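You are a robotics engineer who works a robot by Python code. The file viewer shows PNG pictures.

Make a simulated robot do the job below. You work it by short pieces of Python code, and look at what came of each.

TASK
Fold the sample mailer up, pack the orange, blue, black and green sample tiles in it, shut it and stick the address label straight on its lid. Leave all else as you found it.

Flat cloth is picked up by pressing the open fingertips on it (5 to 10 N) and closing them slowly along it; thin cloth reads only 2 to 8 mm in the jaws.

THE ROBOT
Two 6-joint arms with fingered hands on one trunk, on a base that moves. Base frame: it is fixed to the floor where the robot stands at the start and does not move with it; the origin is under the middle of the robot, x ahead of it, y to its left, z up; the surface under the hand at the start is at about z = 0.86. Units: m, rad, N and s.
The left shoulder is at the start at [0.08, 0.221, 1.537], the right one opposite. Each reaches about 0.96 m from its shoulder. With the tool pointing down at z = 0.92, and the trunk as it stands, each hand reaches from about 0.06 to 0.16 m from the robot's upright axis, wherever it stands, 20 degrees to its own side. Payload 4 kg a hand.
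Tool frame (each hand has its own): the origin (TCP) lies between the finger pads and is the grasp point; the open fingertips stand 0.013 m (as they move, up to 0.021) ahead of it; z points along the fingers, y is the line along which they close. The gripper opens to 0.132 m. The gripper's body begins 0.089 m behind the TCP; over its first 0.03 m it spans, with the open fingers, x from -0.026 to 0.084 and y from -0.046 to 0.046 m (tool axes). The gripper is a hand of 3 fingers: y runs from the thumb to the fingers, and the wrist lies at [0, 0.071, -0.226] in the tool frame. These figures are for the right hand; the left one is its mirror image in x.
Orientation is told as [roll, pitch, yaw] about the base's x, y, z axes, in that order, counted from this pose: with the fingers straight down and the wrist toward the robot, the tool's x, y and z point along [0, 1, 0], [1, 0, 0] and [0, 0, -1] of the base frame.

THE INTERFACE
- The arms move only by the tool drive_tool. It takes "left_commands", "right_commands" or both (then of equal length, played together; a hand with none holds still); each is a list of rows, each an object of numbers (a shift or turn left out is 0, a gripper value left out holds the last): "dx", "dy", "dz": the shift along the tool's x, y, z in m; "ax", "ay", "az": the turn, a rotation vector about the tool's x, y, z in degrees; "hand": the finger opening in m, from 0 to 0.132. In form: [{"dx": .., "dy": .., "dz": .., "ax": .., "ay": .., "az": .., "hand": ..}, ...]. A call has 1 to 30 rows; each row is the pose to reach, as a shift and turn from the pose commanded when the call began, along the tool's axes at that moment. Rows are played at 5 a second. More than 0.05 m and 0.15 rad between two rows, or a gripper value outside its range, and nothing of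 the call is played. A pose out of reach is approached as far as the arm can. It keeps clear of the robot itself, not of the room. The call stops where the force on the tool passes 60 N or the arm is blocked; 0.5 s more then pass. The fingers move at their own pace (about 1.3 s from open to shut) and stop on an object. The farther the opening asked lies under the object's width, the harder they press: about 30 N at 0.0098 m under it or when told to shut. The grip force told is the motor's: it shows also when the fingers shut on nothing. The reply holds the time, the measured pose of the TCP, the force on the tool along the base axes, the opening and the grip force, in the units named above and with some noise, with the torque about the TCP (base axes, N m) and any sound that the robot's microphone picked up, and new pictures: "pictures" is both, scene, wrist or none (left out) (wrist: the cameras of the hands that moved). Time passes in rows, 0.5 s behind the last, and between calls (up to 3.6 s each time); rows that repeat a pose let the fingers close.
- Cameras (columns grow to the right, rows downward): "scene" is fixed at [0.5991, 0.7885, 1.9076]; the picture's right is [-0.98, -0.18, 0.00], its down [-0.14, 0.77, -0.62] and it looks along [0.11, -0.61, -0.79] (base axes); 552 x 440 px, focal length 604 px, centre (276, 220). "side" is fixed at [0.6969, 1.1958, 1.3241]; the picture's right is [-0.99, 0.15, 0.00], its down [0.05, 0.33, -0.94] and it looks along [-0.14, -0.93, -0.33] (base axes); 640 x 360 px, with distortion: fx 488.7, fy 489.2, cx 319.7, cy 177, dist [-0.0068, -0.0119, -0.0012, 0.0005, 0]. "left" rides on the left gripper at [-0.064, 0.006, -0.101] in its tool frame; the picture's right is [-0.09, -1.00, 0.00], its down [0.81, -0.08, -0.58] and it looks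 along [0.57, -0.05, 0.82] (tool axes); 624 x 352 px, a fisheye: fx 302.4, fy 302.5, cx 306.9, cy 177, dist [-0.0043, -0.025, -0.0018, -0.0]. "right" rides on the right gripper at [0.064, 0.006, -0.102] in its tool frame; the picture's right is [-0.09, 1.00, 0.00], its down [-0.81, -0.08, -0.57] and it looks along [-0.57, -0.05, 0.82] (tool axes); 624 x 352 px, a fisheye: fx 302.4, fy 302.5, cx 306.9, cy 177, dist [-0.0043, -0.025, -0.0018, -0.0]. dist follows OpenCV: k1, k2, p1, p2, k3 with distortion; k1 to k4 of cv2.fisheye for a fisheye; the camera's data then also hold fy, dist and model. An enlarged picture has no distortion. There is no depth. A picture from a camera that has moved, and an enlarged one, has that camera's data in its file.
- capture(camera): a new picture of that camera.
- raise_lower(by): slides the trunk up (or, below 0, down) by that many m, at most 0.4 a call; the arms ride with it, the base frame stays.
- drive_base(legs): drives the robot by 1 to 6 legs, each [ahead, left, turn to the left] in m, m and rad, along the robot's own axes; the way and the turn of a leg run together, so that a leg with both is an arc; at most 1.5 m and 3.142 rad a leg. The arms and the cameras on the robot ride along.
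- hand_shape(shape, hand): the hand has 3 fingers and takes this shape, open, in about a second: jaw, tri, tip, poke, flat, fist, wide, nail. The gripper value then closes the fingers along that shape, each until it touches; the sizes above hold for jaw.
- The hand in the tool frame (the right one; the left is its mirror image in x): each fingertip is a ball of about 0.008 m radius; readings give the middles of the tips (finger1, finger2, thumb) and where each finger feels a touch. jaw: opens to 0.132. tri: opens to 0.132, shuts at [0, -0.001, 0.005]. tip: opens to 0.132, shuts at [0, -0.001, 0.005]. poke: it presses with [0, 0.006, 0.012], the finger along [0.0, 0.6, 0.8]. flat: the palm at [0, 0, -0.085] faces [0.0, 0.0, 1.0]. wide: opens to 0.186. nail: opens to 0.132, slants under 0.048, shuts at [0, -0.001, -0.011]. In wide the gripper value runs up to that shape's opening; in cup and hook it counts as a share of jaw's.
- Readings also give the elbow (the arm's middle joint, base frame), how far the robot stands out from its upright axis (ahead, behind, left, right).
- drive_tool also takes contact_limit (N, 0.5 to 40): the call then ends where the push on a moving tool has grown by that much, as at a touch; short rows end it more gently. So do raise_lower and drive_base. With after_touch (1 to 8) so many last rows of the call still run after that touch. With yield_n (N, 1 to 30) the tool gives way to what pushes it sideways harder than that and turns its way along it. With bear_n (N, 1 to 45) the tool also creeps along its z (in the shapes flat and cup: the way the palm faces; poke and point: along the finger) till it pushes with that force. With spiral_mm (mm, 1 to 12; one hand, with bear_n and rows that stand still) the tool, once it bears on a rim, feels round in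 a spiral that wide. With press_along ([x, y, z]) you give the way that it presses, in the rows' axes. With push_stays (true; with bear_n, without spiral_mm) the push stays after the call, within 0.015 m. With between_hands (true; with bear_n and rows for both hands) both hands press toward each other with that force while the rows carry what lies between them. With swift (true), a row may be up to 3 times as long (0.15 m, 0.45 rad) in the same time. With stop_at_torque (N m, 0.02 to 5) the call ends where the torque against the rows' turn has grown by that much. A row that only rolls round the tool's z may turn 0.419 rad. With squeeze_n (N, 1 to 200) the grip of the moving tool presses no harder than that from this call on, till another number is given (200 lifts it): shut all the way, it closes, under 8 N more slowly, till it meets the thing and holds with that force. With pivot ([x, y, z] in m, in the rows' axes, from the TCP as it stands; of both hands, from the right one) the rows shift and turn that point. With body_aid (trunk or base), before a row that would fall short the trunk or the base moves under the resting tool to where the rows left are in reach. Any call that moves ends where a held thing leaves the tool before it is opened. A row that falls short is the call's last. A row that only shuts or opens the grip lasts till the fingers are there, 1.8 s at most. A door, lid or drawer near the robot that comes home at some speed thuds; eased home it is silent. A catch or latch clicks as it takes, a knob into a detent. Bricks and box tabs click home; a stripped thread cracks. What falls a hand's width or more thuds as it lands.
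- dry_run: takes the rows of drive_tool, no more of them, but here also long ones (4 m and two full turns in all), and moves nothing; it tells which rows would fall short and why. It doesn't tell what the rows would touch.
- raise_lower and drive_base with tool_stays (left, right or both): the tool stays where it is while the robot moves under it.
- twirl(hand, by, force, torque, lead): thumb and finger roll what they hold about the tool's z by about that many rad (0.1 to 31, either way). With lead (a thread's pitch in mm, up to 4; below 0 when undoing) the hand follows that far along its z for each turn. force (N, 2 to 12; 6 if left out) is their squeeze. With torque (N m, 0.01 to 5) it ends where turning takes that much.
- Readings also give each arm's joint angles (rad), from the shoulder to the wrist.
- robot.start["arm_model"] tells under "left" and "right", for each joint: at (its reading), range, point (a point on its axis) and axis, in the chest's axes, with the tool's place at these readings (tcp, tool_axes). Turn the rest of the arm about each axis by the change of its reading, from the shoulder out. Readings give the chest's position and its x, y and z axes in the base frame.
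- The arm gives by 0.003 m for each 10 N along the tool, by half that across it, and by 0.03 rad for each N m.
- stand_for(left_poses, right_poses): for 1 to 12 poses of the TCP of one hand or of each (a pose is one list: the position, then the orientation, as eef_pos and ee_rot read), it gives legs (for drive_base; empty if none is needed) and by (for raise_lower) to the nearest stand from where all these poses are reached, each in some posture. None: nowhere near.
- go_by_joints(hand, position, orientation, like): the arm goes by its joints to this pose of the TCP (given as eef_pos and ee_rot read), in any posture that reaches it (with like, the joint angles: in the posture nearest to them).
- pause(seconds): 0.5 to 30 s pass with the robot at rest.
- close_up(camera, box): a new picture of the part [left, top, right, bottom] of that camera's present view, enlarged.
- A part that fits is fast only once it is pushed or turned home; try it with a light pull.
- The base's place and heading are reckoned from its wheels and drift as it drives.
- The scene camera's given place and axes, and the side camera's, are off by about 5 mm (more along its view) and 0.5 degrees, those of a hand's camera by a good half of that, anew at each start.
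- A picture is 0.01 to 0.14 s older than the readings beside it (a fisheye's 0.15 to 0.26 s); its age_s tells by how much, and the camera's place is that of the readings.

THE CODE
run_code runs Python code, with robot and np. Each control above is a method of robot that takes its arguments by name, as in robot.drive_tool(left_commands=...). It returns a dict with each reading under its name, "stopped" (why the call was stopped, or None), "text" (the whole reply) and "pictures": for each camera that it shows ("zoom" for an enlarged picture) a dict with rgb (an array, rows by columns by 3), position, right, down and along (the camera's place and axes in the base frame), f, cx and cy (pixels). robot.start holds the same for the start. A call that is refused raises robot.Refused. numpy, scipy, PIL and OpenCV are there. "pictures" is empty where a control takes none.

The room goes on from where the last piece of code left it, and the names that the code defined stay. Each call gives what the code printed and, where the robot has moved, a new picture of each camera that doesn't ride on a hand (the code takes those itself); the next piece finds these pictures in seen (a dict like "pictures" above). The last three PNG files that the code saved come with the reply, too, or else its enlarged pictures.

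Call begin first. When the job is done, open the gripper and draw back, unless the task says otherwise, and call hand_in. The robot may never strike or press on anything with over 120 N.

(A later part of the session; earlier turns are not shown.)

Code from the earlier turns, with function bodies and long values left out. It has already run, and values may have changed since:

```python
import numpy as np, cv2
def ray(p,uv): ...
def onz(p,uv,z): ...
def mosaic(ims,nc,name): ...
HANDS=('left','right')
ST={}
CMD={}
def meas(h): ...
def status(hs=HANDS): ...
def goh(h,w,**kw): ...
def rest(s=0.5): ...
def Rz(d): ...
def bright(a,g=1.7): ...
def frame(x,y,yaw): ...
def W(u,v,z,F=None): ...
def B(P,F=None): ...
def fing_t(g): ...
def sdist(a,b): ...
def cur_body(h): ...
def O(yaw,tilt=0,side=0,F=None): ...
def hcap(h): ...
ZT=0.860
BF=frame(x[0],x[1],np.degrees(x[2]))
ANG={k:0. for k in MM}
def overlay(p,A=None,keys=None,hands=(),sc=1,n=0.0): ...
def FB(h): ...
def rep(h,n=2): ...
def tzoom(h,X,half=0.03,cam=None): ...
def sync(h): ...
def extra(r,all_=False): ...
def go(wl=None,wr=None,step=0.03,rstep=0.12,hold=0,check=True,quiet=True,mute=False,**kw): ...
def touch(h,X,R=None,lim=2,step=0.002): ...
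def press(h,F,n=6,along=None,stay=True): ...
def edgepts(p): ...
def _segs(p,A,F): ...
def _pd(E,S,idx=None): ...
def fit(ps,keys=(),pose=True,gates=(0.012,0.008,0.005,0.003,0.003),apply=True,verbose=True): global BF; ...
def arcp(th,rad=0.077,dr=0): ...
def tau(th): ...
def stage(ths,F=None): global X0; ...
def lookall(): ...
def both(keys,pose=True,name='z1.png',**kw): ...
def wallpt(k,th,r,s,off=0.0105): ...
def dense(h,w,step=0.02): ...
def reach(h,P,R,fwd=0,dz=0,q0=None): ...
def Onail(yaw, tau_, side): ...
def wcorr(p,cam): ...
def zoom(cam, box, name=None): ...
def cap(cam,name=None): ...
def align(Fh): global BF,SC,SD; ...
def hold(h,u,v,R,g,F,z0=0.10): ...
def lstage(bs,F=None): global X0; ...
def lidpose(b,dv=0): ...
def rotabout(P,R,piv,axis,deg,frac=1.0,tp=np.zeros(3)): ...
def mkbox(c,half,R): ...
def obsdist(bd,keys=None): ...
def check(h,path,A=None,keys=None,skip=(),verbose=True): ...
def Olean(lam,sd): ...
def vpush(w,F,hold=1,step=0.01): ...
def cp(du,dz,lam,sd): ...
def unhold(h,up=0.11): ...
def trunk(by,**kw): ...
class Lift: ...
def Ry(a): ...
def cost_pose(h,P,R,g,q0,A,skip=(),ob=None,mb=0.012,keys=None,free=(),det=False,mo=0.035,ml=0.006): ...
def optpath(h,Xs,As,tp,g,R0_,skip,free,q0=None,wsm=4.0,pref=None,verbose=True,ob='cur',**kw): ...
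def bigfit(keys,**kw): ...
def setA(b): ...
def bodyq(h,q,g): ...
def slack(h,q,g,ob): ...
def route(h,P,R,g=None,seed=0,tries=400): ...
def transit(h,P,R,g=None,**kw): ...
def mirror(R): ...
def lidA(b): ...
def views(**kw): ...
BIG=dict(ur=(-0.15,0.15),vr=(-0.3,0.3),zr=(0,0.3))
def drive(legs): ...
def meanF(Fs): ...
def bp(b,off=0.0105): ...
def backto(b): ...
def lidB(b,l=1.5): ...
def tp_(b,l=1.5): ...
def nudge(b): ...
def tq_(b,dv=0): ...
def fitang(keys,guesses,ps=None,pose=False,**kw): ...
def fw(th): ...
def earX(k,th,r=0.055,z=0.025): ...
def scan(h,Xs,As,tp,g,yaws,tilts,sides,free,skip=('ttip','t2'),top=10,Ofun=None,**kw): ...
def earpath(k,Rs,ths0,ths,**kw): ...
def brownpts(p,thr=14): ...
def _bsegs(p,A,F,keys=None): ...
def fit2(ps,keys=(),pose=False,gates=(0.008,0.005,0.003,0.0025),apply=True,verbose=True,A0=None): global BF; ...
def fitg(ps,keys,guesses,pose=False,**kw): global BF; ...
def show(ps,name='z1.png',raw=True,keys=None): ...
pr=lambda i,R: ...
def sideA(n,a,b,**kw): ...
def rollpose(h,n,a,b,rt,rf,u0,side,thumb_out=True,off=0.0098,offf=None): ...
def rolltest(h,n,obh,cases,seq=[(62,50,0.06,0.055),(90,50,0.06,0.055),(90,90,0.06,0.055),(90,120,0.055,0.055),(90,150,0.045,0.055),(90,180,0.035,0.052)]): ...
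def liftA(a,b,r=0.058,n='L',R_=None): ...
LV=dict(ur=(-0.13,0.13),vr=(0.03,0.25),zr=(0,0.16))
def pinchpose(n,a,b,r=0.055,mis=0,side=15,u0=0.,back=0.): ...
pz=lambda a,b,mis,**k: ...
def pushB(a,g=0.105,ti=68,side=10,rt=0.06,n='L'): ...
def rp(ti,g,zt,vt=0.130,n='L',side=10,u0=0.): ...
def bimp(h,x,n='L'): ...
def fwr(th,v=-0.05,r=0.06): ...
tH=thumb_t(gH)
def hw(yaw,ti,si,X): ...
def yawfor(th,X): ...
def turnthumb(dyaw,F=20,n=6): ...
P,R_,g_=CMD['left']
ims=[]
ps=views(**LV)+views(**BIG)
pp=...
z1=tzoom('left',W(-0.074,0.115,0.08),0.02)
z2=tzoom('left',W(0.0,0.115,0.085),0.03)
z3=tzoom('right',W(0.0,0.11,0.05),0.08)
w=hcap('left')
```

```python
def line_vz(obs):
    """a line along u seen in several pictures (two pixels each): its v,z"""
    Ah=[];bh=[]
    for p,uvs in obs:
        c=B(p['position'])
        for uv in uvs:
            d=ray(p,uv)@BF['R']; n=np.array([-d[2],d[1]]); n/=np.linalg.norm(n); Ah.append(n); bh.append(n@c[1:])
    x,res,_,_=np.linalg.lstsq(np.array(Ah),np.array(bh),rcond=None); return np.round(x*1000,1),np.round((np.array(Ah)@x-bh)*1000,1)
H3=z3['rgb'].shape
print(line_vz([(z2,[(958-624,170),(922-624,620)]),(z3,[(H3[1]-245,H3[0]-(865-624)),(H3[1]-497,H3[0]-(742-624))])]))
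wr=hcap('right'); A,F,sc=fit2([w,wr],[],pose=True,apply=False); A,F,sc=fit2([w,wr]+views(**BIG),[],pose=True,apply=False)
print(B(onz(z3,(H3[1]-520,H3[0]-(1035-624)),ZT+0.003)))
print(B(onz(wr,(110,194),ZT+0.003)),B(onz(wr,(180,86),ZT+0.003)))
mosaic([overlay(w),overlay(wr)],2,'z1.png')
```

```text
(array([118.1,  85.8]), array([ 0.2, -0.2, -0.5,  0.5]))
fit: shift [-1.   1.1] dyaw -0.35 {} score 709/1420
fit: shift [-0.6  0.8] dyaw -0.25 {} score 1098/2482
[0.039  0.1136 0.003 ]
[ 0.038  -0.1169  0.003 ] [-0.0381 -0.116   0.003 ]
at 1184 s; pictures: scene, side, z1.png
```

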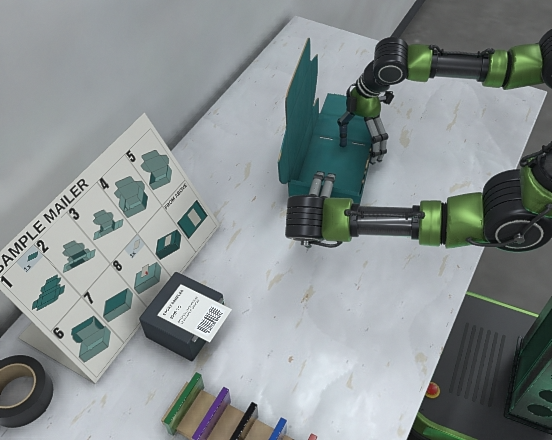

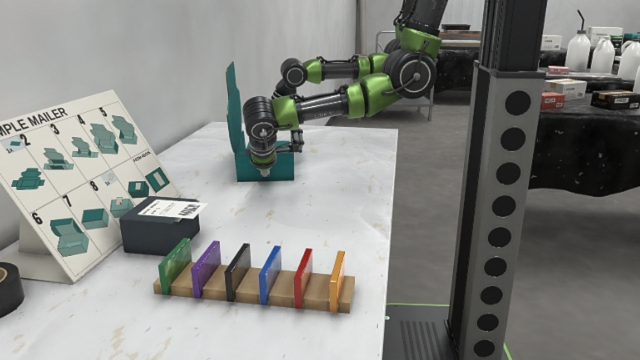

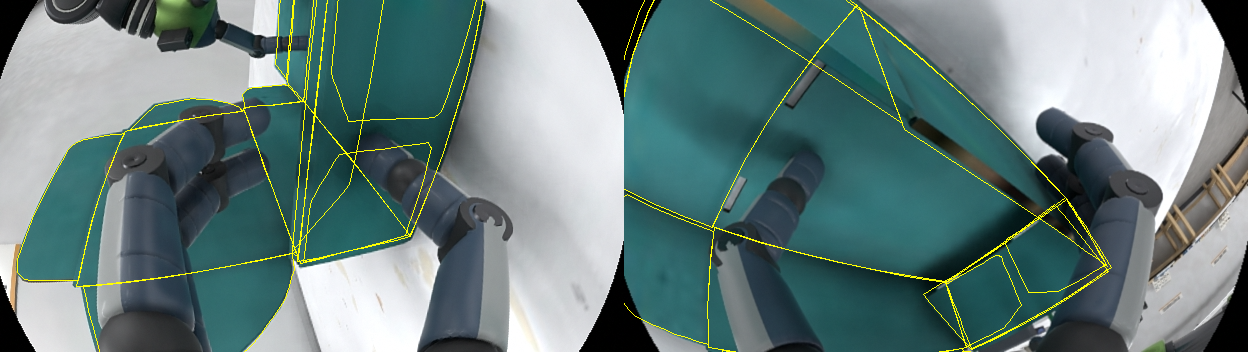

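```python
x=rp(74,0.036,0.054,vt=0.1292,side=0); goh('left',[x],hold=1); rest(); sync('left')
print(touch('left',CMD['left'][0]-[0,0,0.016],lim=3,step=0.002)); rep('left',1); sync('right')
ims=[]
for F_ in (12,22):
    press('left',F_,n=8); rep('left',1)
    ims+=[bright(tzoom('left',W(0.0,0.113,0.082),0.03)['rgb']),bright(tzoom('right',W(0.0,0.11,0.05),0.08)['rgb'])[::-1,::-1]]
rep('right',1); mosaic(ims,2,'z1.png')
```

```text
True
left tcp [  0.  125.8  67.9] f1 [-11.8 113.1  91.6] f2 [ 11.6 113.3  91.4] th [ -0.3 129.9  39.7] F [0.6 1.2 2. ] [[-0.0121, 0.02, 0.0058], [0.0127, 0.0202, 0.0054], [-0.001, -0.0296, 0.0139]]
left tcp [ -0.  126.5  62.1] f1 [-11.7 112.5  89.3] f2 [ 12.5 113.5  89.1] th [  0.1 130.3  39.8] F [0.  2.5 7.8] [[-0.0128, 0.0235, 0.0052], [0.0116, 0.024, 0.0053], [-0.0008, -0.0227, 0.0126]]
left tcp [  0.4 126.5  55.5] f1 [-12.3 111.4  87.3] f2 [ 11.9 111.6  87.3] th [  0.4 129.3  38.5] F [-1.5  3.4 18.4] [[-0.0122, 0.0301, 0.0045], [0.0127, 0.0298, 0.0048], [-0.0006, -0.0182, 0.0111]]
right tcp [-49.8 -64.5  33.9] f1 [-99.3 -40.1  42.6] f2 [-85.2 -22.2  47.8] th [ -6.3 -95.4  14. ] F [ 1.6 -2.2 18.8] [None, [-0.0159, 0.0488, 0.0039], [0.0052, -0.0627, 0.0121]]
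at 1194 s; pictures: scene, side, z1.png
```

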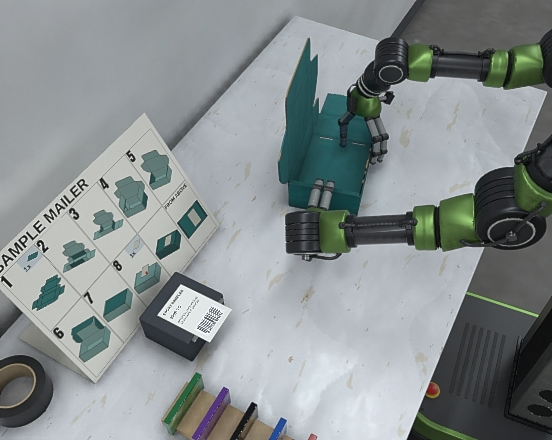

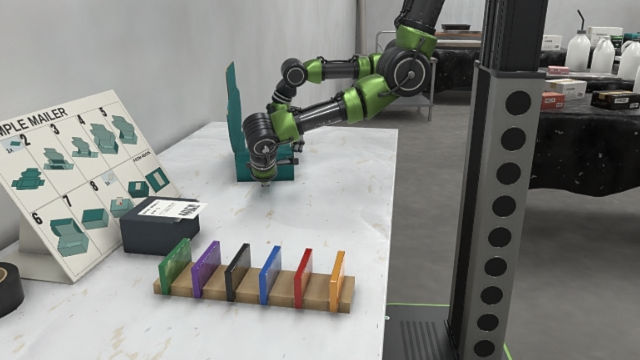

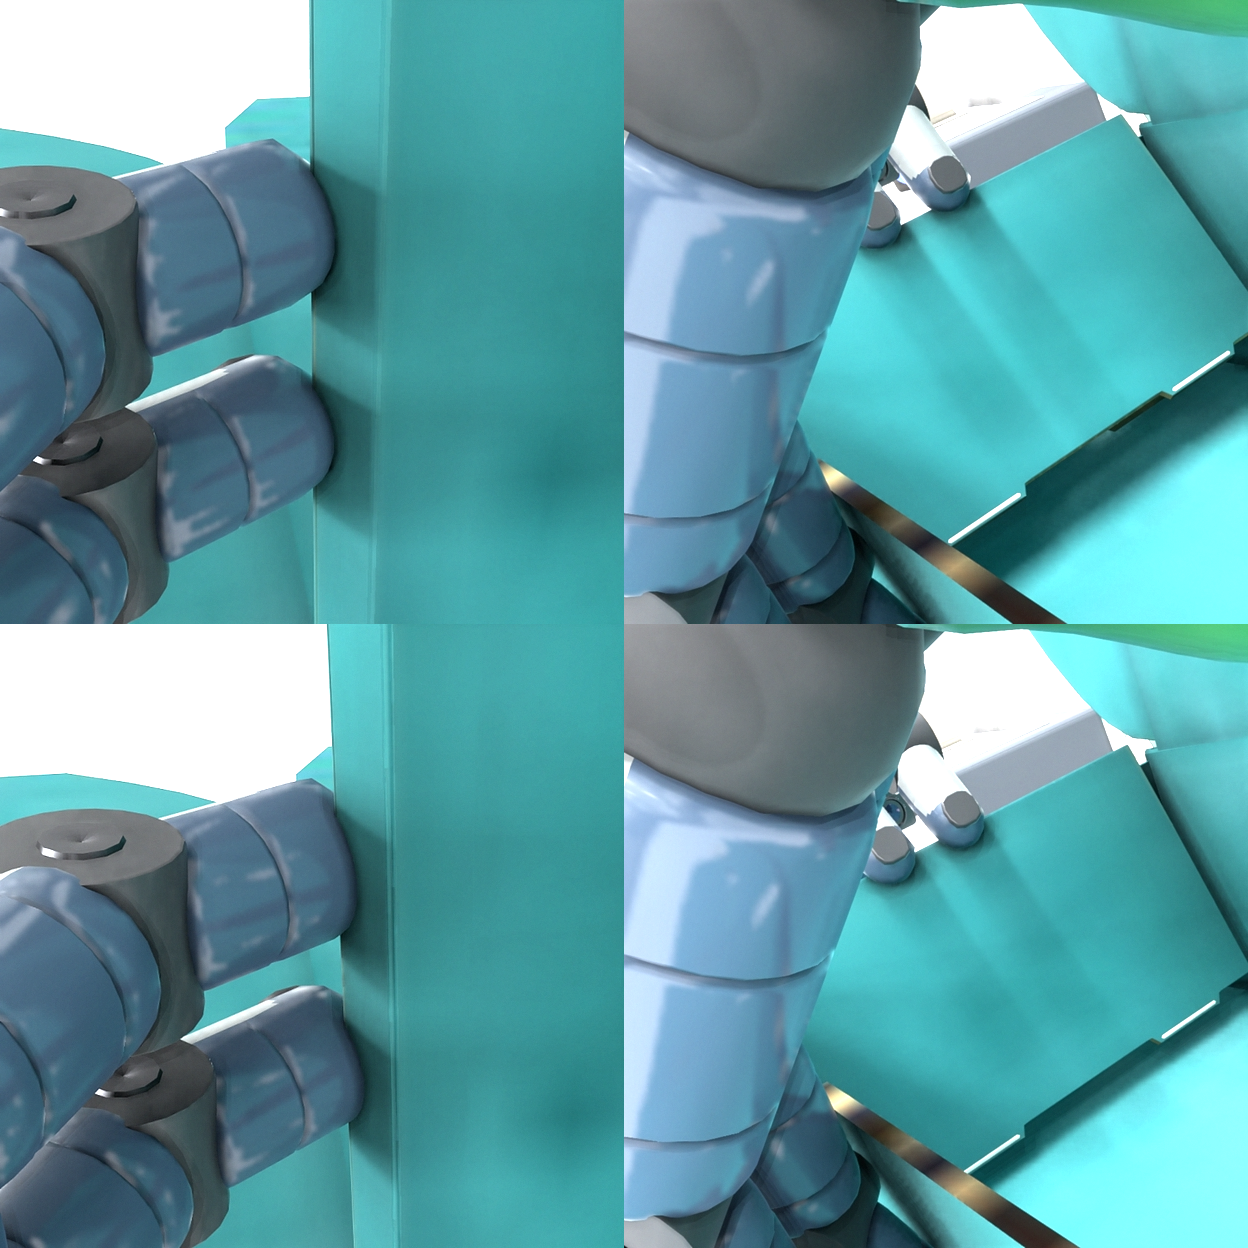

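```python
BF=frame(*(BF['o']+BF['R']@[0,-0.003,0])[:2],BF['yaw']); ANG.update(sideL=90,spL=85,inL=73,feL=91,beL=91,front=90)
P,R_=meas('right'); X=P+R_@tH; sync('right')
Rn=Rz(8)@R_; goh('right',[(P+[0,0,0.01],R_),(X+[0,0,0.012]-Rn@tH,Rn)],step=0.004); goh('right',[(X+[0,0,0.10]-Rn@tH,Rn)]); rep('left',1)
RP=O(90,38,-4); fP=fing_t(0.003)
def fpush(v,z=0.027,u=0.005): return (W(u,v,z)-RP@fP,RP,0.003)
for v in (0.06,0.103): check('right',[fpush(v)],dict(ANG,inL=73 if v<0.07 else 95),skip=('ftip',))
x=fpush(0.05); transit('right',x[0]+[0,0,0.08],RP,0.003); goh('right',[x],hold=1); rest(); rep('right',1); rep('left',1)
w=hcap('right'); z3=tzoom('right',W(0.0,0.10,0.03),0.07)
mosaic([overlay(w,hands=HANDS),bright(z3['rgb'])],2,'z1.png')
```

```text
left tcp [  1.2 129.3  42.5] f1 [-10.1 116.   64.5] f2 [ 13.4 117.1  65.1] th [  1.3 132.4  24.3] F [-1.4  2.2 22.3] [[-0.0117, 0.0333, -0.015], [0.0114, 0.0329, -0.015], [0.0002, -0.0578, -0.0388]]
right ik err 0.0000 margin 0.65 | other arm 0.040 f1 ftip | box (0.0049, 'floor', 'ttip') | obs (0.245, 'board', 'ftip') | low 0.008
right ik err 0.0000 margin 0.67 | other arm -0.002 f1 ftip | box (-0.0029, 'inL', 'f2') | obs (0.2188, 'board', 'ftip') | low 0.008
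right tcp [ 7.5 39.5 32.8] f1 [-4.8 49.4 32.5] f2 [19.8 49.7 35.5] th [ 8.4 36.3 25.8] F [-1.5  0.4 15.4] [None, None, [0.0043, -0.014, 0.0075]]
left tcp [  1.8 125.8  42.1] f1 [-10.1 109.1  70.3] f2 [ 13.1 108.9  70.1] th [  2.  130.3  24. ] F [ 0.4 -6.2 21.3] [[-0.0125, 0.0338, -0.0049], [0.0108, 0.0332, -0.0039], [0.0004, -0.0589, -0.0402]]
at 1206 s; pictures: scene, side, z1.png
```

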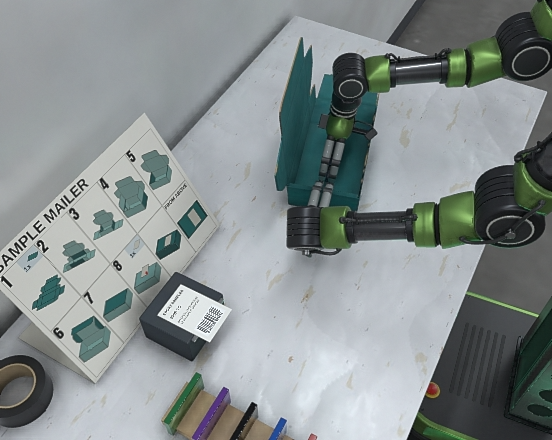

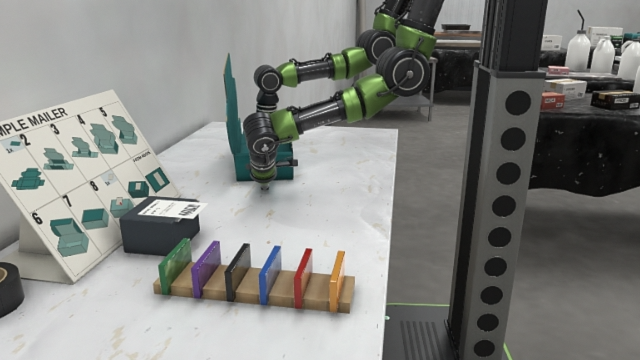

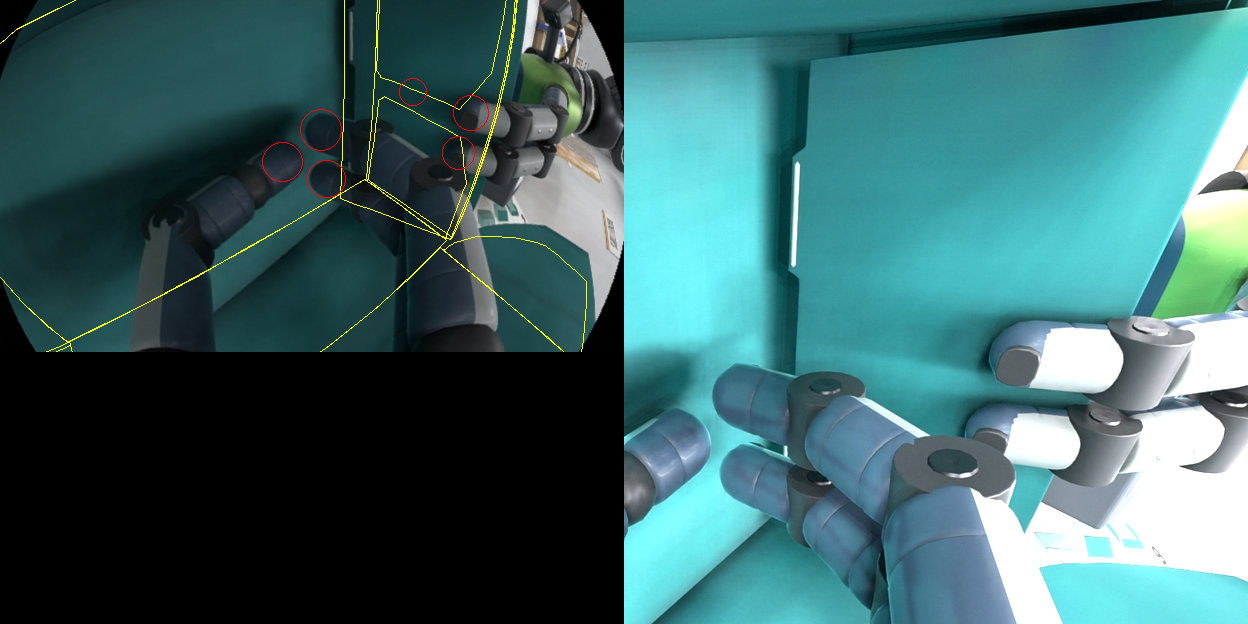

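```python
ps=views(**BIG); wl=hcap('left'); status()
mosaic([overlay(ps[0],hands=HANDS),overlay(ps[1],hands=HANDS),ps[0]['rgb'],ps[1]['rgb'],overlay(wl,hands=HANDS),bright(wl['rgb'],1.3)],2,'z1.png')
```

```text
left P [ 0.6552 -0.0658  0.903 ] err mm [ 3.2 -1.7 -7.8] rot err 0.062 F [-0.4, -7.6, 20.2] gap 0.034 grip 0.8 {'left_touch': [[-0.0119, 0.0362, -0.0053], [0.0104, 0.0339, -0.004], [-0.0001, -0.0588, -0.0399]]}
  right P [ 0.6534 -0.1519  0.8937] err mm [2.  0.5 8.3] rot err 0.009 F [-1.8, 4.5, 17.9] gap 0.003 grip 0.1 {'right_touch': [None, None, [0.0045, -0.017, 0.0089]]}
at 1207 s; pictures: scene, side, z1.png
```

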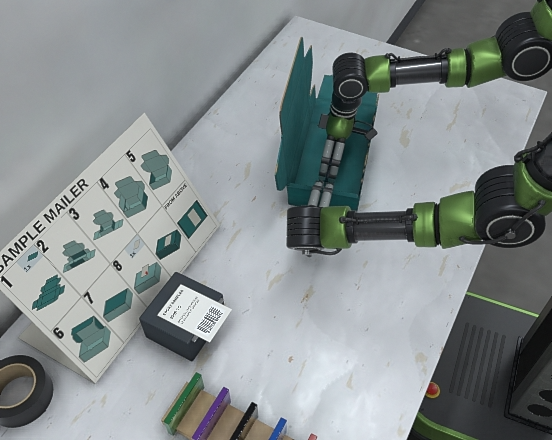

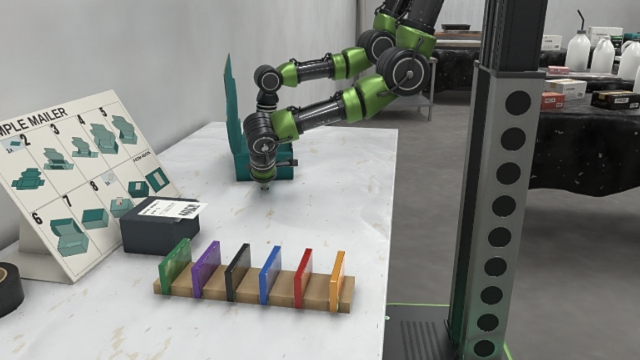

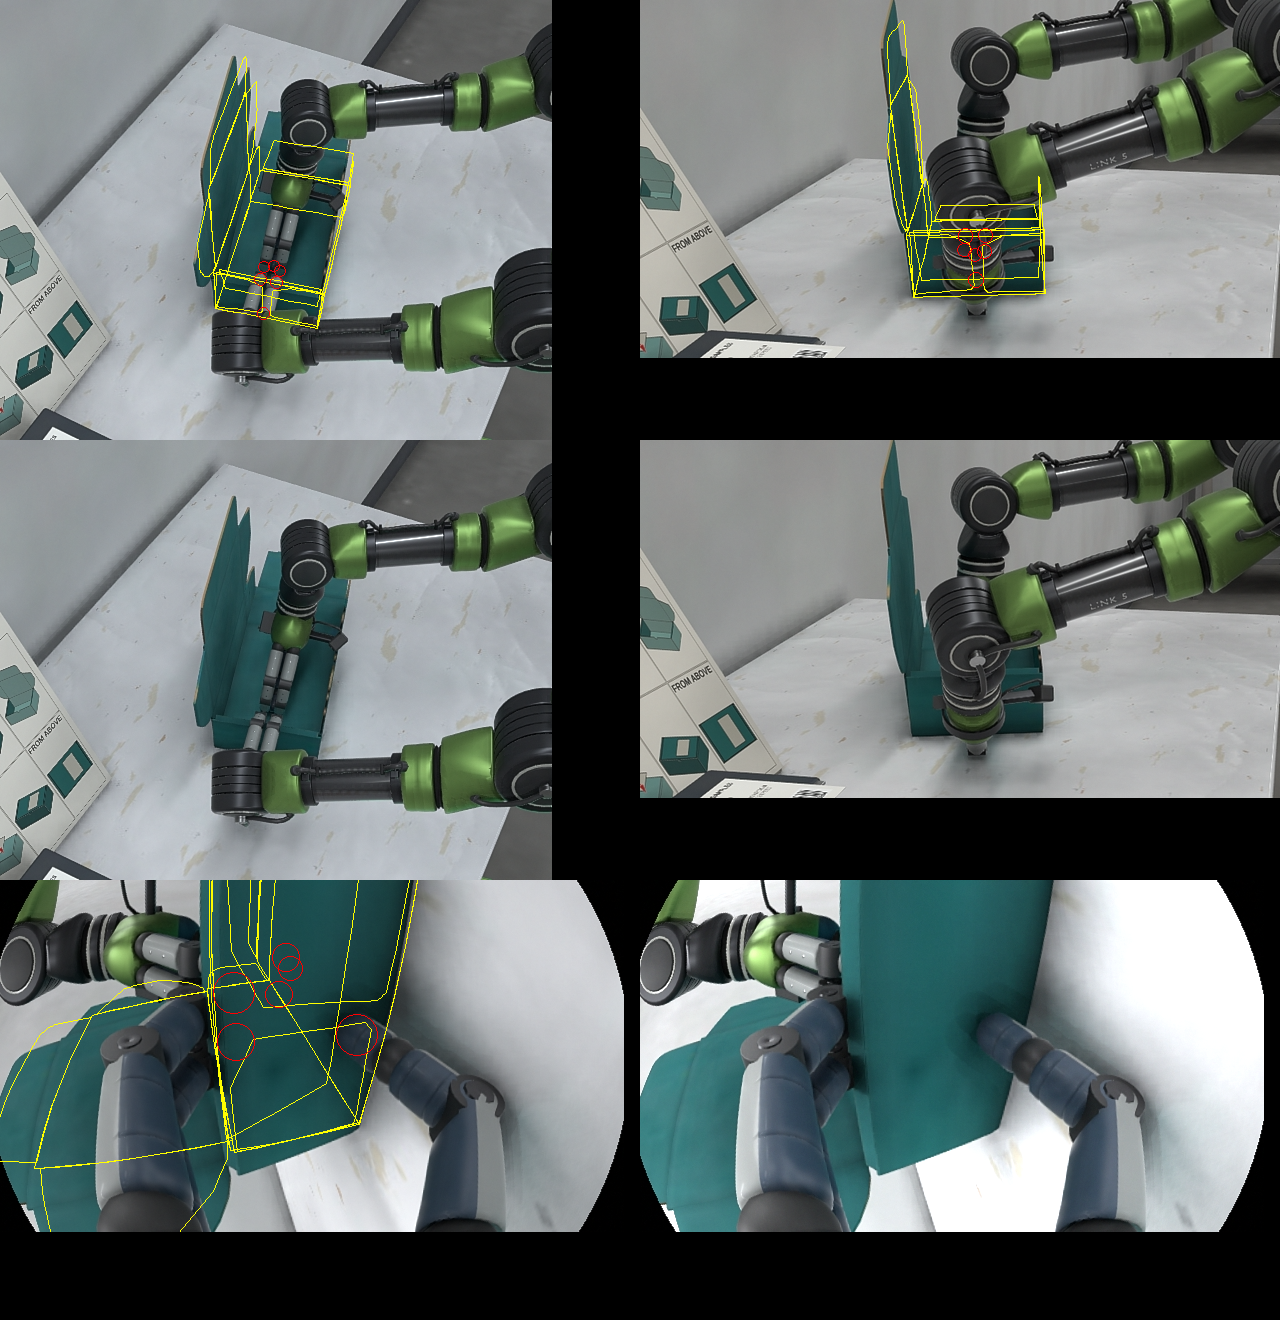

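```python
P,R_=meas('right'); sync('right'); goh('right',[(P+[0,0,0.003],RP)],step=0.002,hold=1); rep('right',1)
sync('left'); P,R_=meas('left')
goh('left',[(P+[0,0,0.008],R_)],step=0.002,hold=1); rep('left',1)
goh('left',[rp(74,0.036,0.045,vt=0.133,side=0),rp(74,0.036,0.056,vt=0.133,side=0)],step=0.002,hold=2); rep('left',1); rep('right',1)
ps=views(**BIG); wl=hcap('left'); w=hcap('right'); fit2(ps+[wl,w],['front','back'],pose=True)
mosaic([overlay(ps[0],hands=HANDS),overlay(ps[1],hands=HANDS),overlay(wl,hands=HANDS),overlay(w,hands=HANDS)],2,'z1.png')
```

```text
right tcp [ 7.1 40.2 38.6] f1 [-5.2 50.1 38.3] f2 [19.3 50.4 41.3] th [ 7.6 33.5 26.5] F [-0.1  3.5  7.6] [None, None, [0.0044, -0.0206, 0.01]]
left tcp [  2.2 126.1  49.2] f1 [ -9.2 111.9  72.8] f2 [ 15.4 111.6  72.6] th [  2.1 130.8  24.6] F [ 0.3 -2.5  0.2] [[-0.0121, 0.0251, -0.0017], [0.011, 0.0249, -0.0022], [0.003, -0.0262, 0.012]]
   > stopped in row 14 (left hand): the held thing left the tool; the commanded pose is now the measured one
left tcp [  0.1 128.4  73.2] f1 [-11.6 116.5  96.8] f2 [ 12.6 115.7  97. ] th [  0.  132.6  46.2] F [0.  0.1 0.1] 
right tcp [ 7.9 40.9 35.5] f1 [-4.4 50.8 35.3] f2 [20.2 51.1 38.1] th [ 9.2 35.2 24.9] F [-0.1  0.2 -0.2] 
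fit: shift [-0.3  0.4] dyaw -0.71 {'front': 90.5, 'back': 87.8} score 899/2148
at 1217 s; pictures: scene, side, z1.png
```

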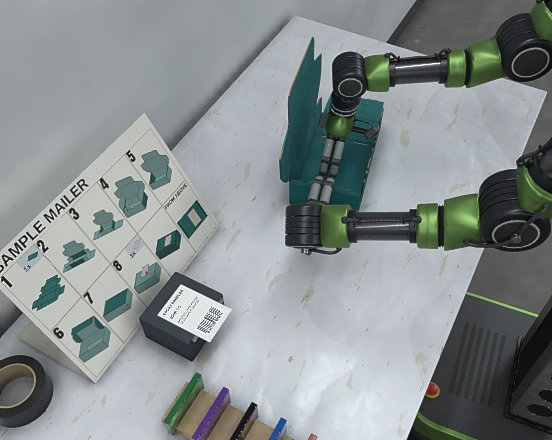

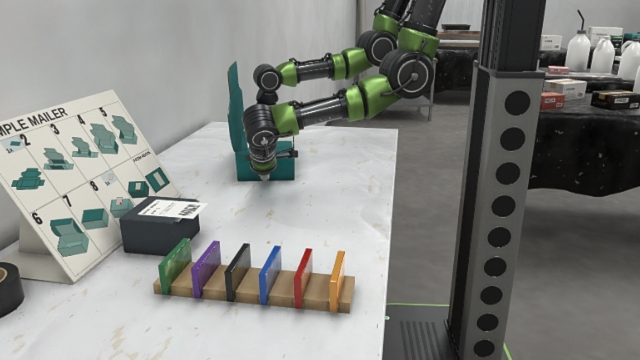

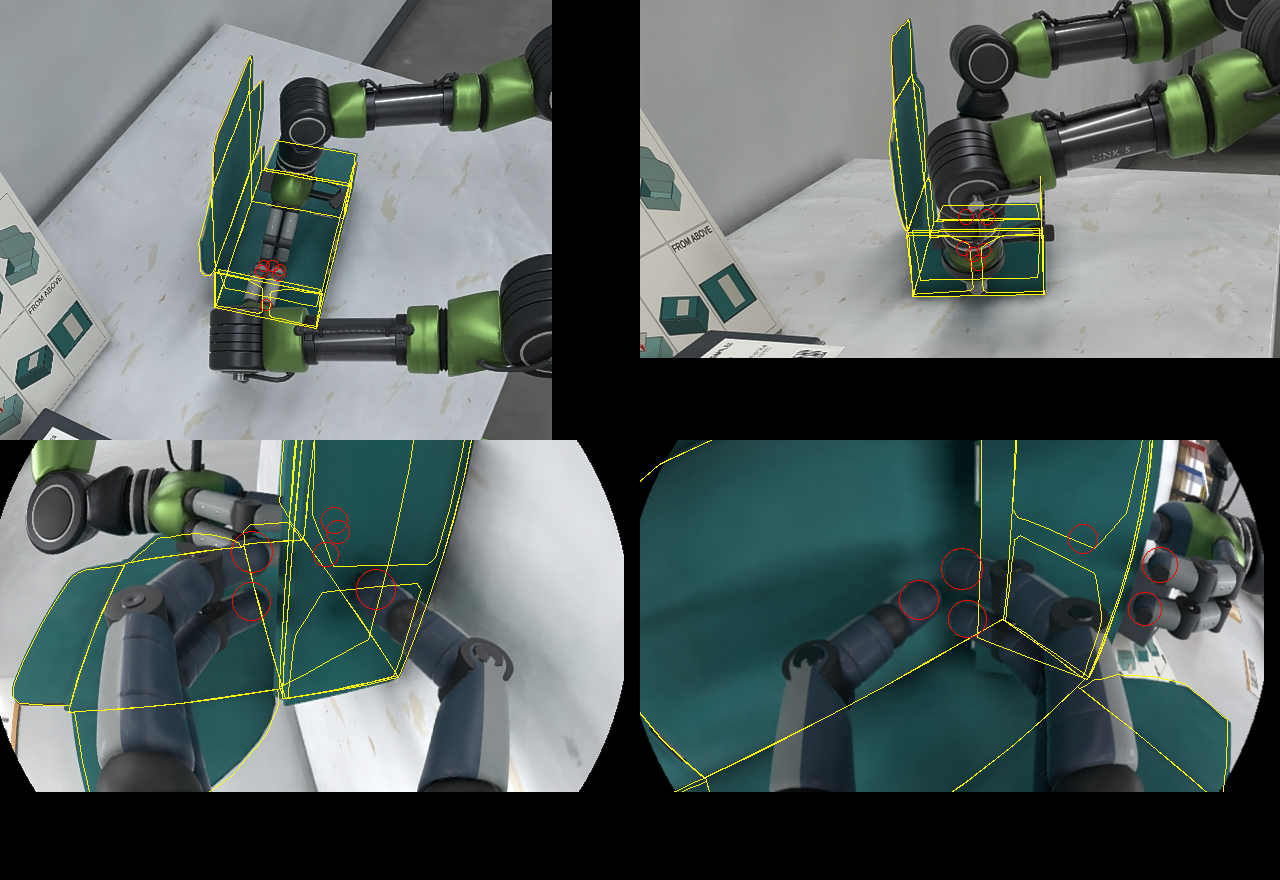

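```python
sync('left'); sync('right')
goh('left',[rp(74,0.036,0.058,vt=0.1315,side=0)],step=0.004,hold=2); rep('left',1)
RP=O(90,42,-4)
def fpush(v,z=0.028,u=0.0): return (W(u,v,z)-RP@fP,RP,0.003)
goh('right',[fpush(0.065)],step=0.008,hold=1); rest(); rep('right',1)
ims=[]
for v in (0.080,0.090,0.096):
    r=goh('right',[fpush(v)],step=0.003,hold=2,contact_limit=8); print(v,end=' '); rep('right',1); rep('left',1)
    ims.append(bright(tzoom('right',W(-0.04,0.108,0.01),0.035)['rgb']))
    if r['stopped']: break
print(sdist(cur_body('left'),cur_body('right')))
ims.append(bright(tzoom('left',W(0.0,0.113,0.06),0.06)['rgb'])); mosaic(ims,2,'z1.png')
```

```text
left tcp [  0.5 129.4  84.2] f1 [-11.1 117.5 107.8] f2 [ 13.1 116.8 108. ] th [  0.4 133.7  57.2] F [-0.4  0.   0. ] 
right tcp [ 0.1 54.4 26.2] f1 [-12.1  65.5  28.4] f2 [12.3 64.5 29.5] th [ 1.4 49.4 15.3] F [-0.2 -0.6  0.1] 
0.08 right tcp [-1.  70.  24.8] f1 [-12.5  80.5  26. ] f2 [11.1 80.1 28.1] th [ 0.2 64.9 13.9] F [ 0.2 -0.6  0.2] [[0.0139, 0.0098, 0.0132], None, None]
left tcp [  0.6 129.6  84.3] f1 [-11.  117.7 107.9] f2 [ 13.2 117.  108.1] th [  0.5 133.9  57.3] F [ 0.1  0.3 -0.2] 
0.09 right tcp [ 0.1 79.8 24.9] f1 [-13.   90.8  26.9] f2 [12.3 89.9 28.2] th [ 1.4 74.8 14. ] F [ 0.4 -0.7 -0.3] [[0.0118, 0.0136, 0.0117], None, None]
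left tcp [  0.  127.9  84.4] f1 [-11.6 115.9 108. ] f2 [ 12.6 115.2 108.2] th [ -0.2 131.8  56. ] F [-0.   0.3 -0.2] 
0.096 right tcp [-0.3 85.3 26.1] f1 [-13.   96.2  27.7] f2 [11.9 95.4 29.4] th [ 0.9 80.3 15.2] F [ 0.2 -1.   0.2] [None, [-0.0121, 0.0142, 0.0116], None]
left tcp [  0.1 127.7  84.3] f1 [-11.5 115.8 107.9] f2 [ 12.7 115.  108.1] th [ -0.  132.2  56.9] F [-0.2  0.4  0. ] [None, None, [-0.0053, -0.0301, 0.0149]]
(0.01883570952319579, np.str_('ttip'), np.str_('f2'))
at 1229 s; pictures: scene, side, z1.png
```

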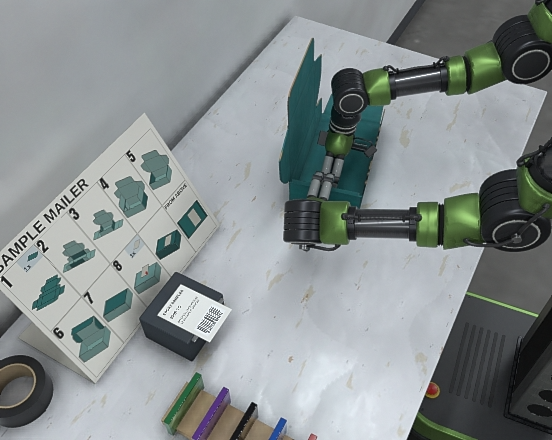

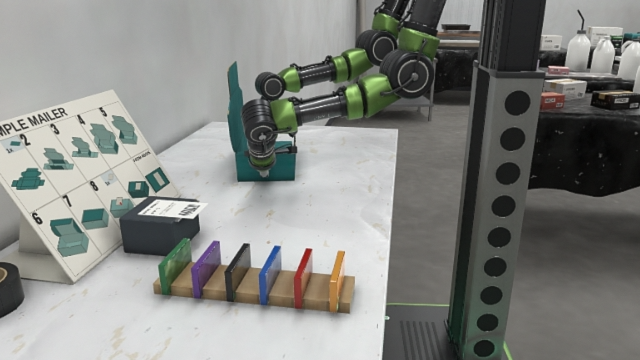

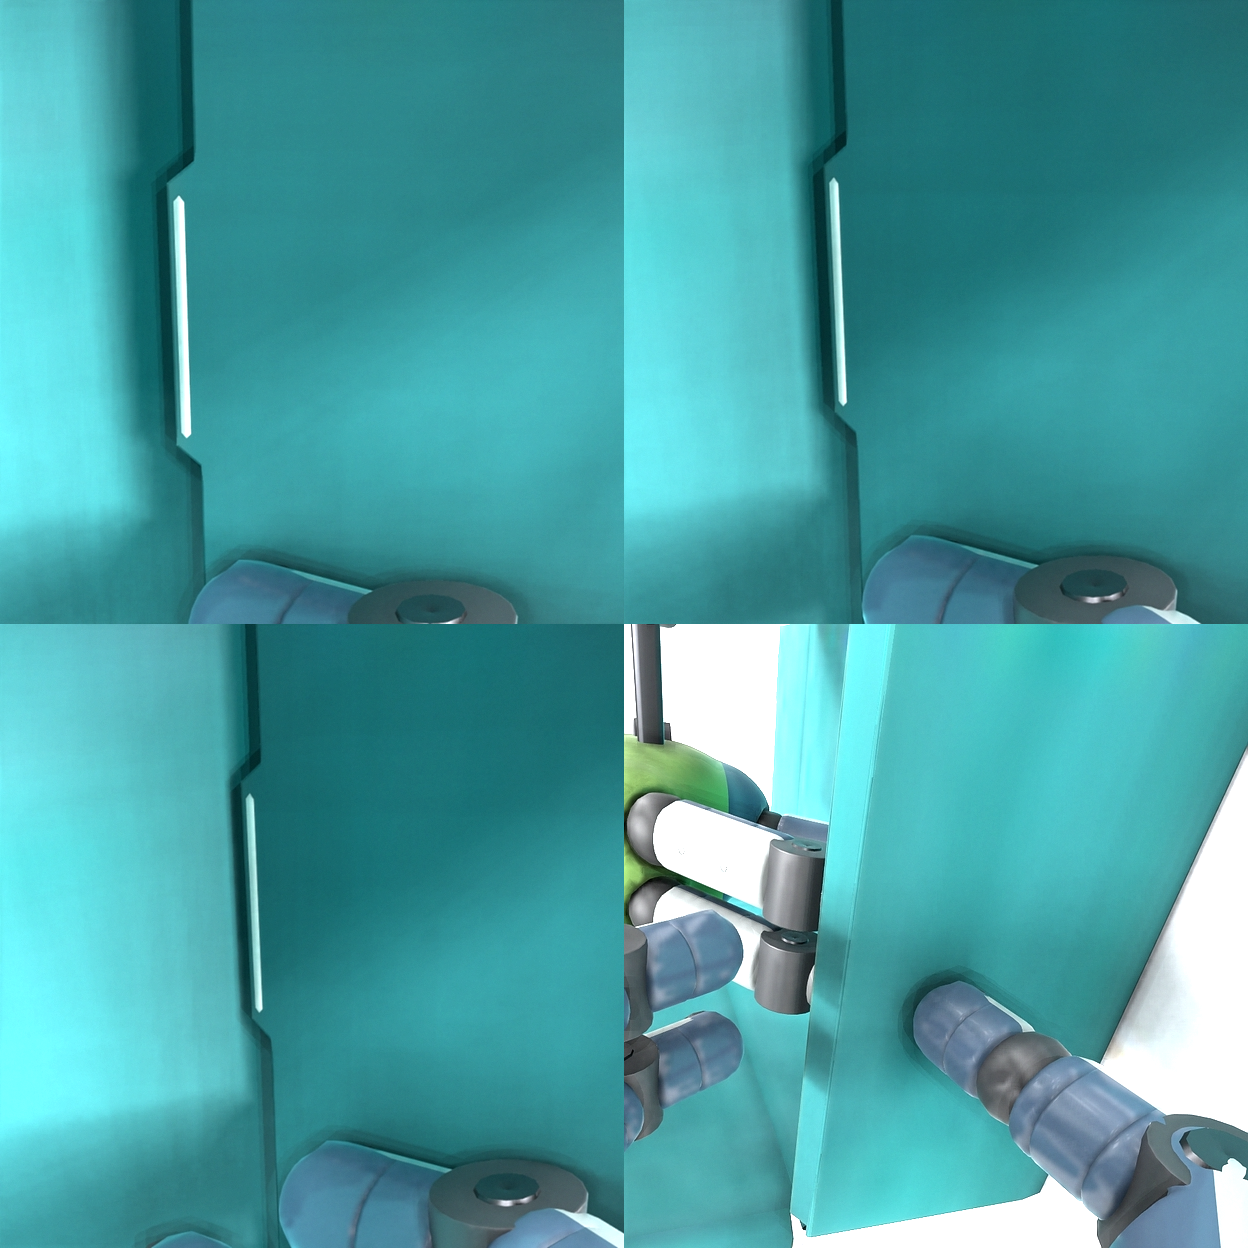

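```python
ims=[]
for v in (0.099,0.1015,0.1035):
    r=goh('right',[fpush(v)],step=0.0015,hold=2,contact_limit=8); print(v,end=' '); P,T,F=rep('right',2); rep('left',1)
    ims.append(bright(tzoom('right',W(-0.04,0.11,0.006),0.025)['rgb'],2.2))
    if r['stopped'] or (F@BF['R'])[1]<-6: break
print(sdist(cur_body('left'),cur_body('right')))
ims.append(bright(tzoom('left',W(0.0,0.113,0.08),0.04)['rgb'])); mosaic(ims,2,'z1.png')
```

```text
0.099 right tcp [-0.9 89.2 25.7] f1 [-13.3  99.3  27.2] f2 [11.3 99.6 29.2] th [ 0.3 84.2 14.8] F [ 0.  -1.4 -0.3] [None, [-0.0122, 0.0313, -0.0033], None]
left tcp [ -0.4 129.4  85. ] f1 [-12.  117.4 108.6] f2 [ 12.2 116.7 108.8] th [ -1.2 133.   58.2] F [0.2 1.3 0. ] [None, None, [-0.0043, -0.0296, 0.015]]
0.1015 right tcp [ 0.9 91.2 25.5] f1 [-11.9 101.5  27.7] f2 [ 12.8 102.3  29. ] th [ 2.1 86.2 14.6] F [-0.5 -1.8 -0.6] [[0.0108, 0.0335, -0.0034], [-0.0117, 0.0315, -0.0029], None]
left tcp [ -0.3 129.5  85.1] f1 [-11.9 117.5 108.7] f2 [ 12.3 116.7 108.9] th [ -1.1 133.2  58.3] F [0.7 2.1 0.3] [None, None, [-0.0045, -0.03, 0.0153]]
0.1035 right tcp [ 1.  93.1 25.1] f1 [-11.1 103.6  26.1] f2 [ 13.  103.3  27.9] th [ 2.2 88.1 14.2] F [ 0.2 -2.9 -0.3] [[0.0111, 0.032, -0.0029], [-0.0124, 0.032, -0.003], None]
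left tcp [ -0.4 129.9  85. ] f1 [-12.  117.8 108.6] f2 [ 12.2 117.2 108.8] th [ -1.2 133.6  58.2] F [-0.4  3.2 -0. ] [None, None, [-0.0029, -0.0295, 0.0143]]
(0.01195101160701084, np.str_('ttip'), np.str_('f2'))
at 1236 s; pictures: scene, side, z1.png
```

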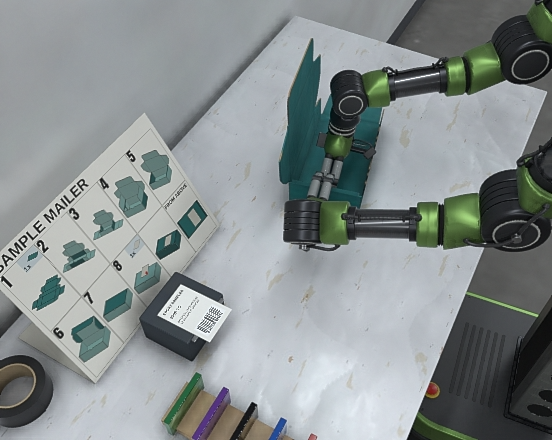

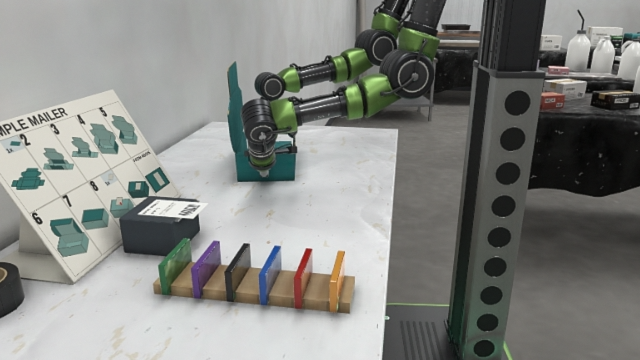

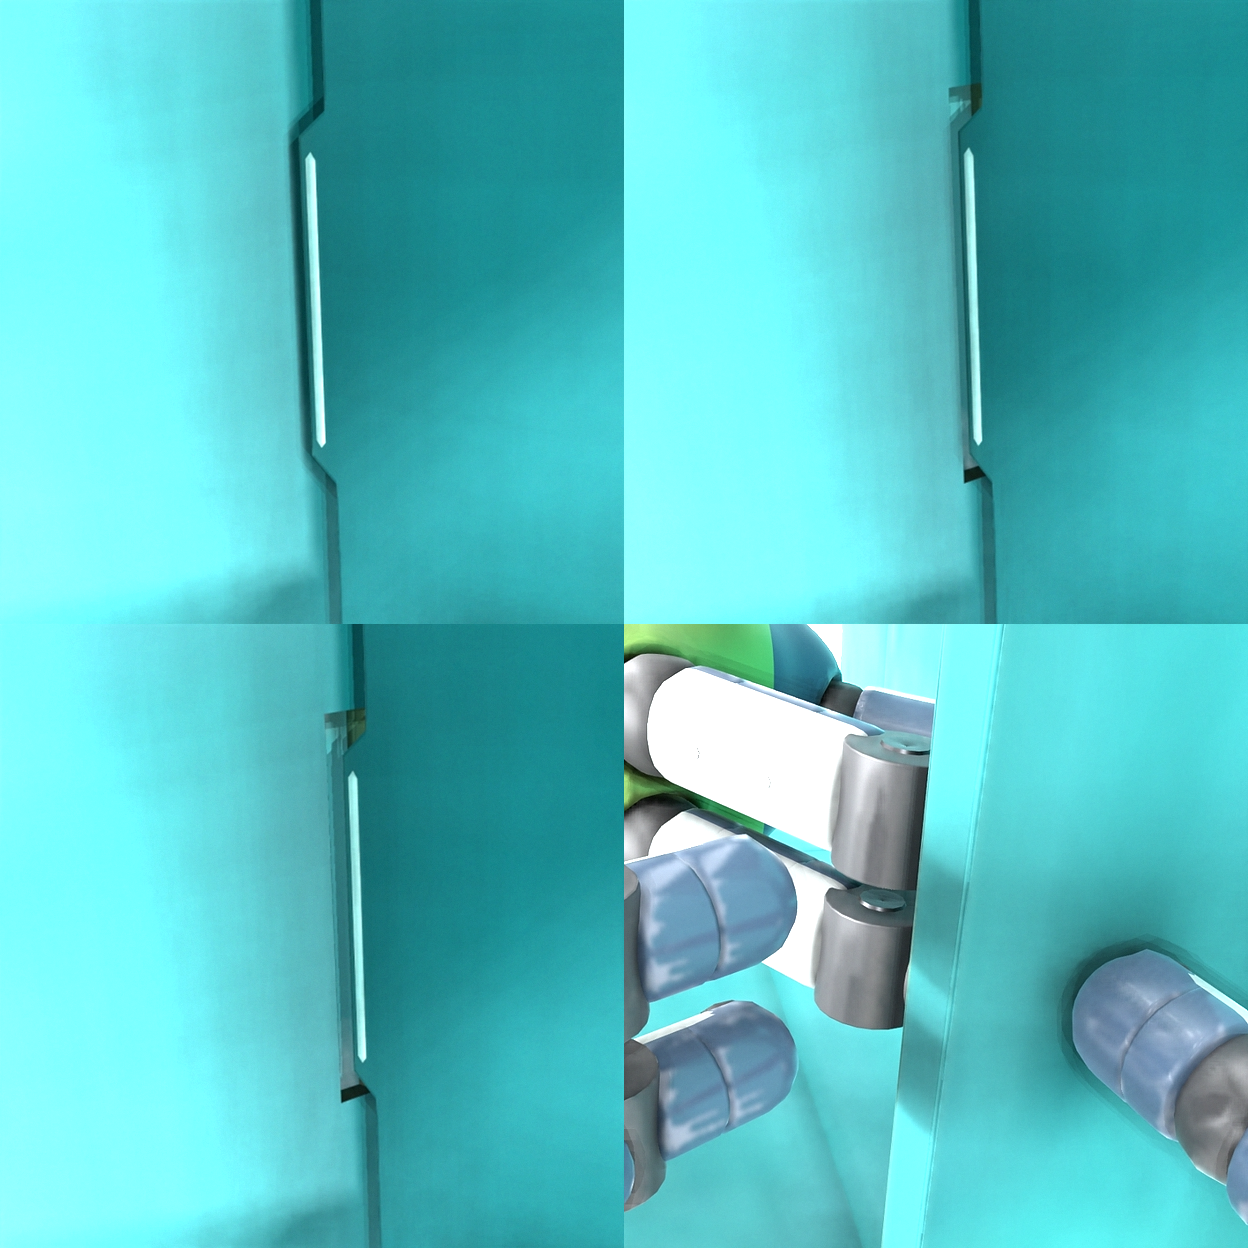

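```python
RP=O(90,50,-3)
goh('right',[fpush(0.1065,0.030)],step=0.002,rstep=0.03,hold=2,contact_limit=8); rep('right',2)
goh('left',[rp(71,0.036,0.050,vt=0.132,side=0)],step=0.002,hold=2); rep('left',1); print(sdist(cur_body('left'),cur_body('right')))
ims=[bright(tzoom('right',W(-0.04,0.11,0.006),0.025)['rgb'],2.2)]
rest(); sync('left'); r=goh('left',[(CMD['left'][0]-[0,0,0.016],)],step=0.002,contact_limit=3); rep('left',1); sync('right')
for F_ in (8,14):
    r=press('left',F_,n=6,stay=False); rep('left',1); rep('right',1)
    ims.append(bright(tzoom('right',W(-0.04,0.11,0.006),0.025)['rgb'],2.2))
ims.append(bright(tzoom('left',W(0.0,0.113,0.08),0.04)['rgb'])); mosaic(ims,2,'z1.png')
```

```text
right tcp [-1.8 96.2 26.1] f1 [-14.5 106.2  29. ] f2 [ 10.2 106.3  31.6] th [-0.7 92.8 14.6] F [-0.1 -3.3 -1.4] [[0.0107, 0.0317, -0.003], [-0.0122, 0.0319, -0.0031], None]
left tcp [  0.1 127.2  77.1] f1 [-11.4 114.  100.1] f2 [ 12.8 113.3 100.2] th [ -0.4 132.1  49.5] F [0.3 1.4 0.7] [None, None, [-0.0016, -0.0305, 0.0156]]
(0.010979827967347163, np.str_('ftip'), np.str_('f1'))
   > stopped in row 8 (left hand): the force on the tool changed by as much as was asked; the commanded pose now lies on the row's line, as far along as the tool got
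left tcp [  0.3 127.2  67.9] f1 [-11.  113.   90.3] f2 [ 12.8 113.3  91.1] th [  0.5 130.8  38.5] F [ 0.4  1.9 -0.1] [[-0.0111, 0.0192, 0.0049], [0.0122, 0.0194, 0.0044], [-0.0017, -0.0325, 0.0157]]
left tcp [  1.1 128.2  64.8] f1 [-11.  114.7  88.4] f2 [ 13.4 114.9  89.1] th [  1.2 133.6  37.9] F [-1.2  3.8 11.3] [[-0.0128, 0.0218, 0.0035], [0.0128, 0.0217, 0.0028], [-0.0012, -0.0297, 0.0141]]
right tcp [-0.9 97.1 28.7] f1 [-13.8 106.6  31.4] f2 [ 10.6 108.4  33.1] th [ 0.1 93.7 17.1] F [ 0.1 -1.3 -0.3] [None, [-0.0105, 0.0151, 0.0111], None]
left tcp [  1.4 128.   63.3] f1 [-11.3 114.5  86.2] f2 [ 13.2 114.8  86.6] th [  0.6 133.1  35.5] F [-1.1  4.3 11.7] [[-0.0116, 0.0212, 0.0022], [0.0119, 0.0208, 0.002], [-0.0012, -0.0288, 0.0134]]
right tcp [-0.9 97.1 28.7] f1 [-13.8 106.6  31.4] f2 [ 10.8 107.7  34.6] th [ 0.1 93.7 17.1] F [-0.3 -0.4  0.3] [[0.0119, 0.0144, 0.0108], None, None]
at 1250 s; pictures: scene, side, z1.png
```

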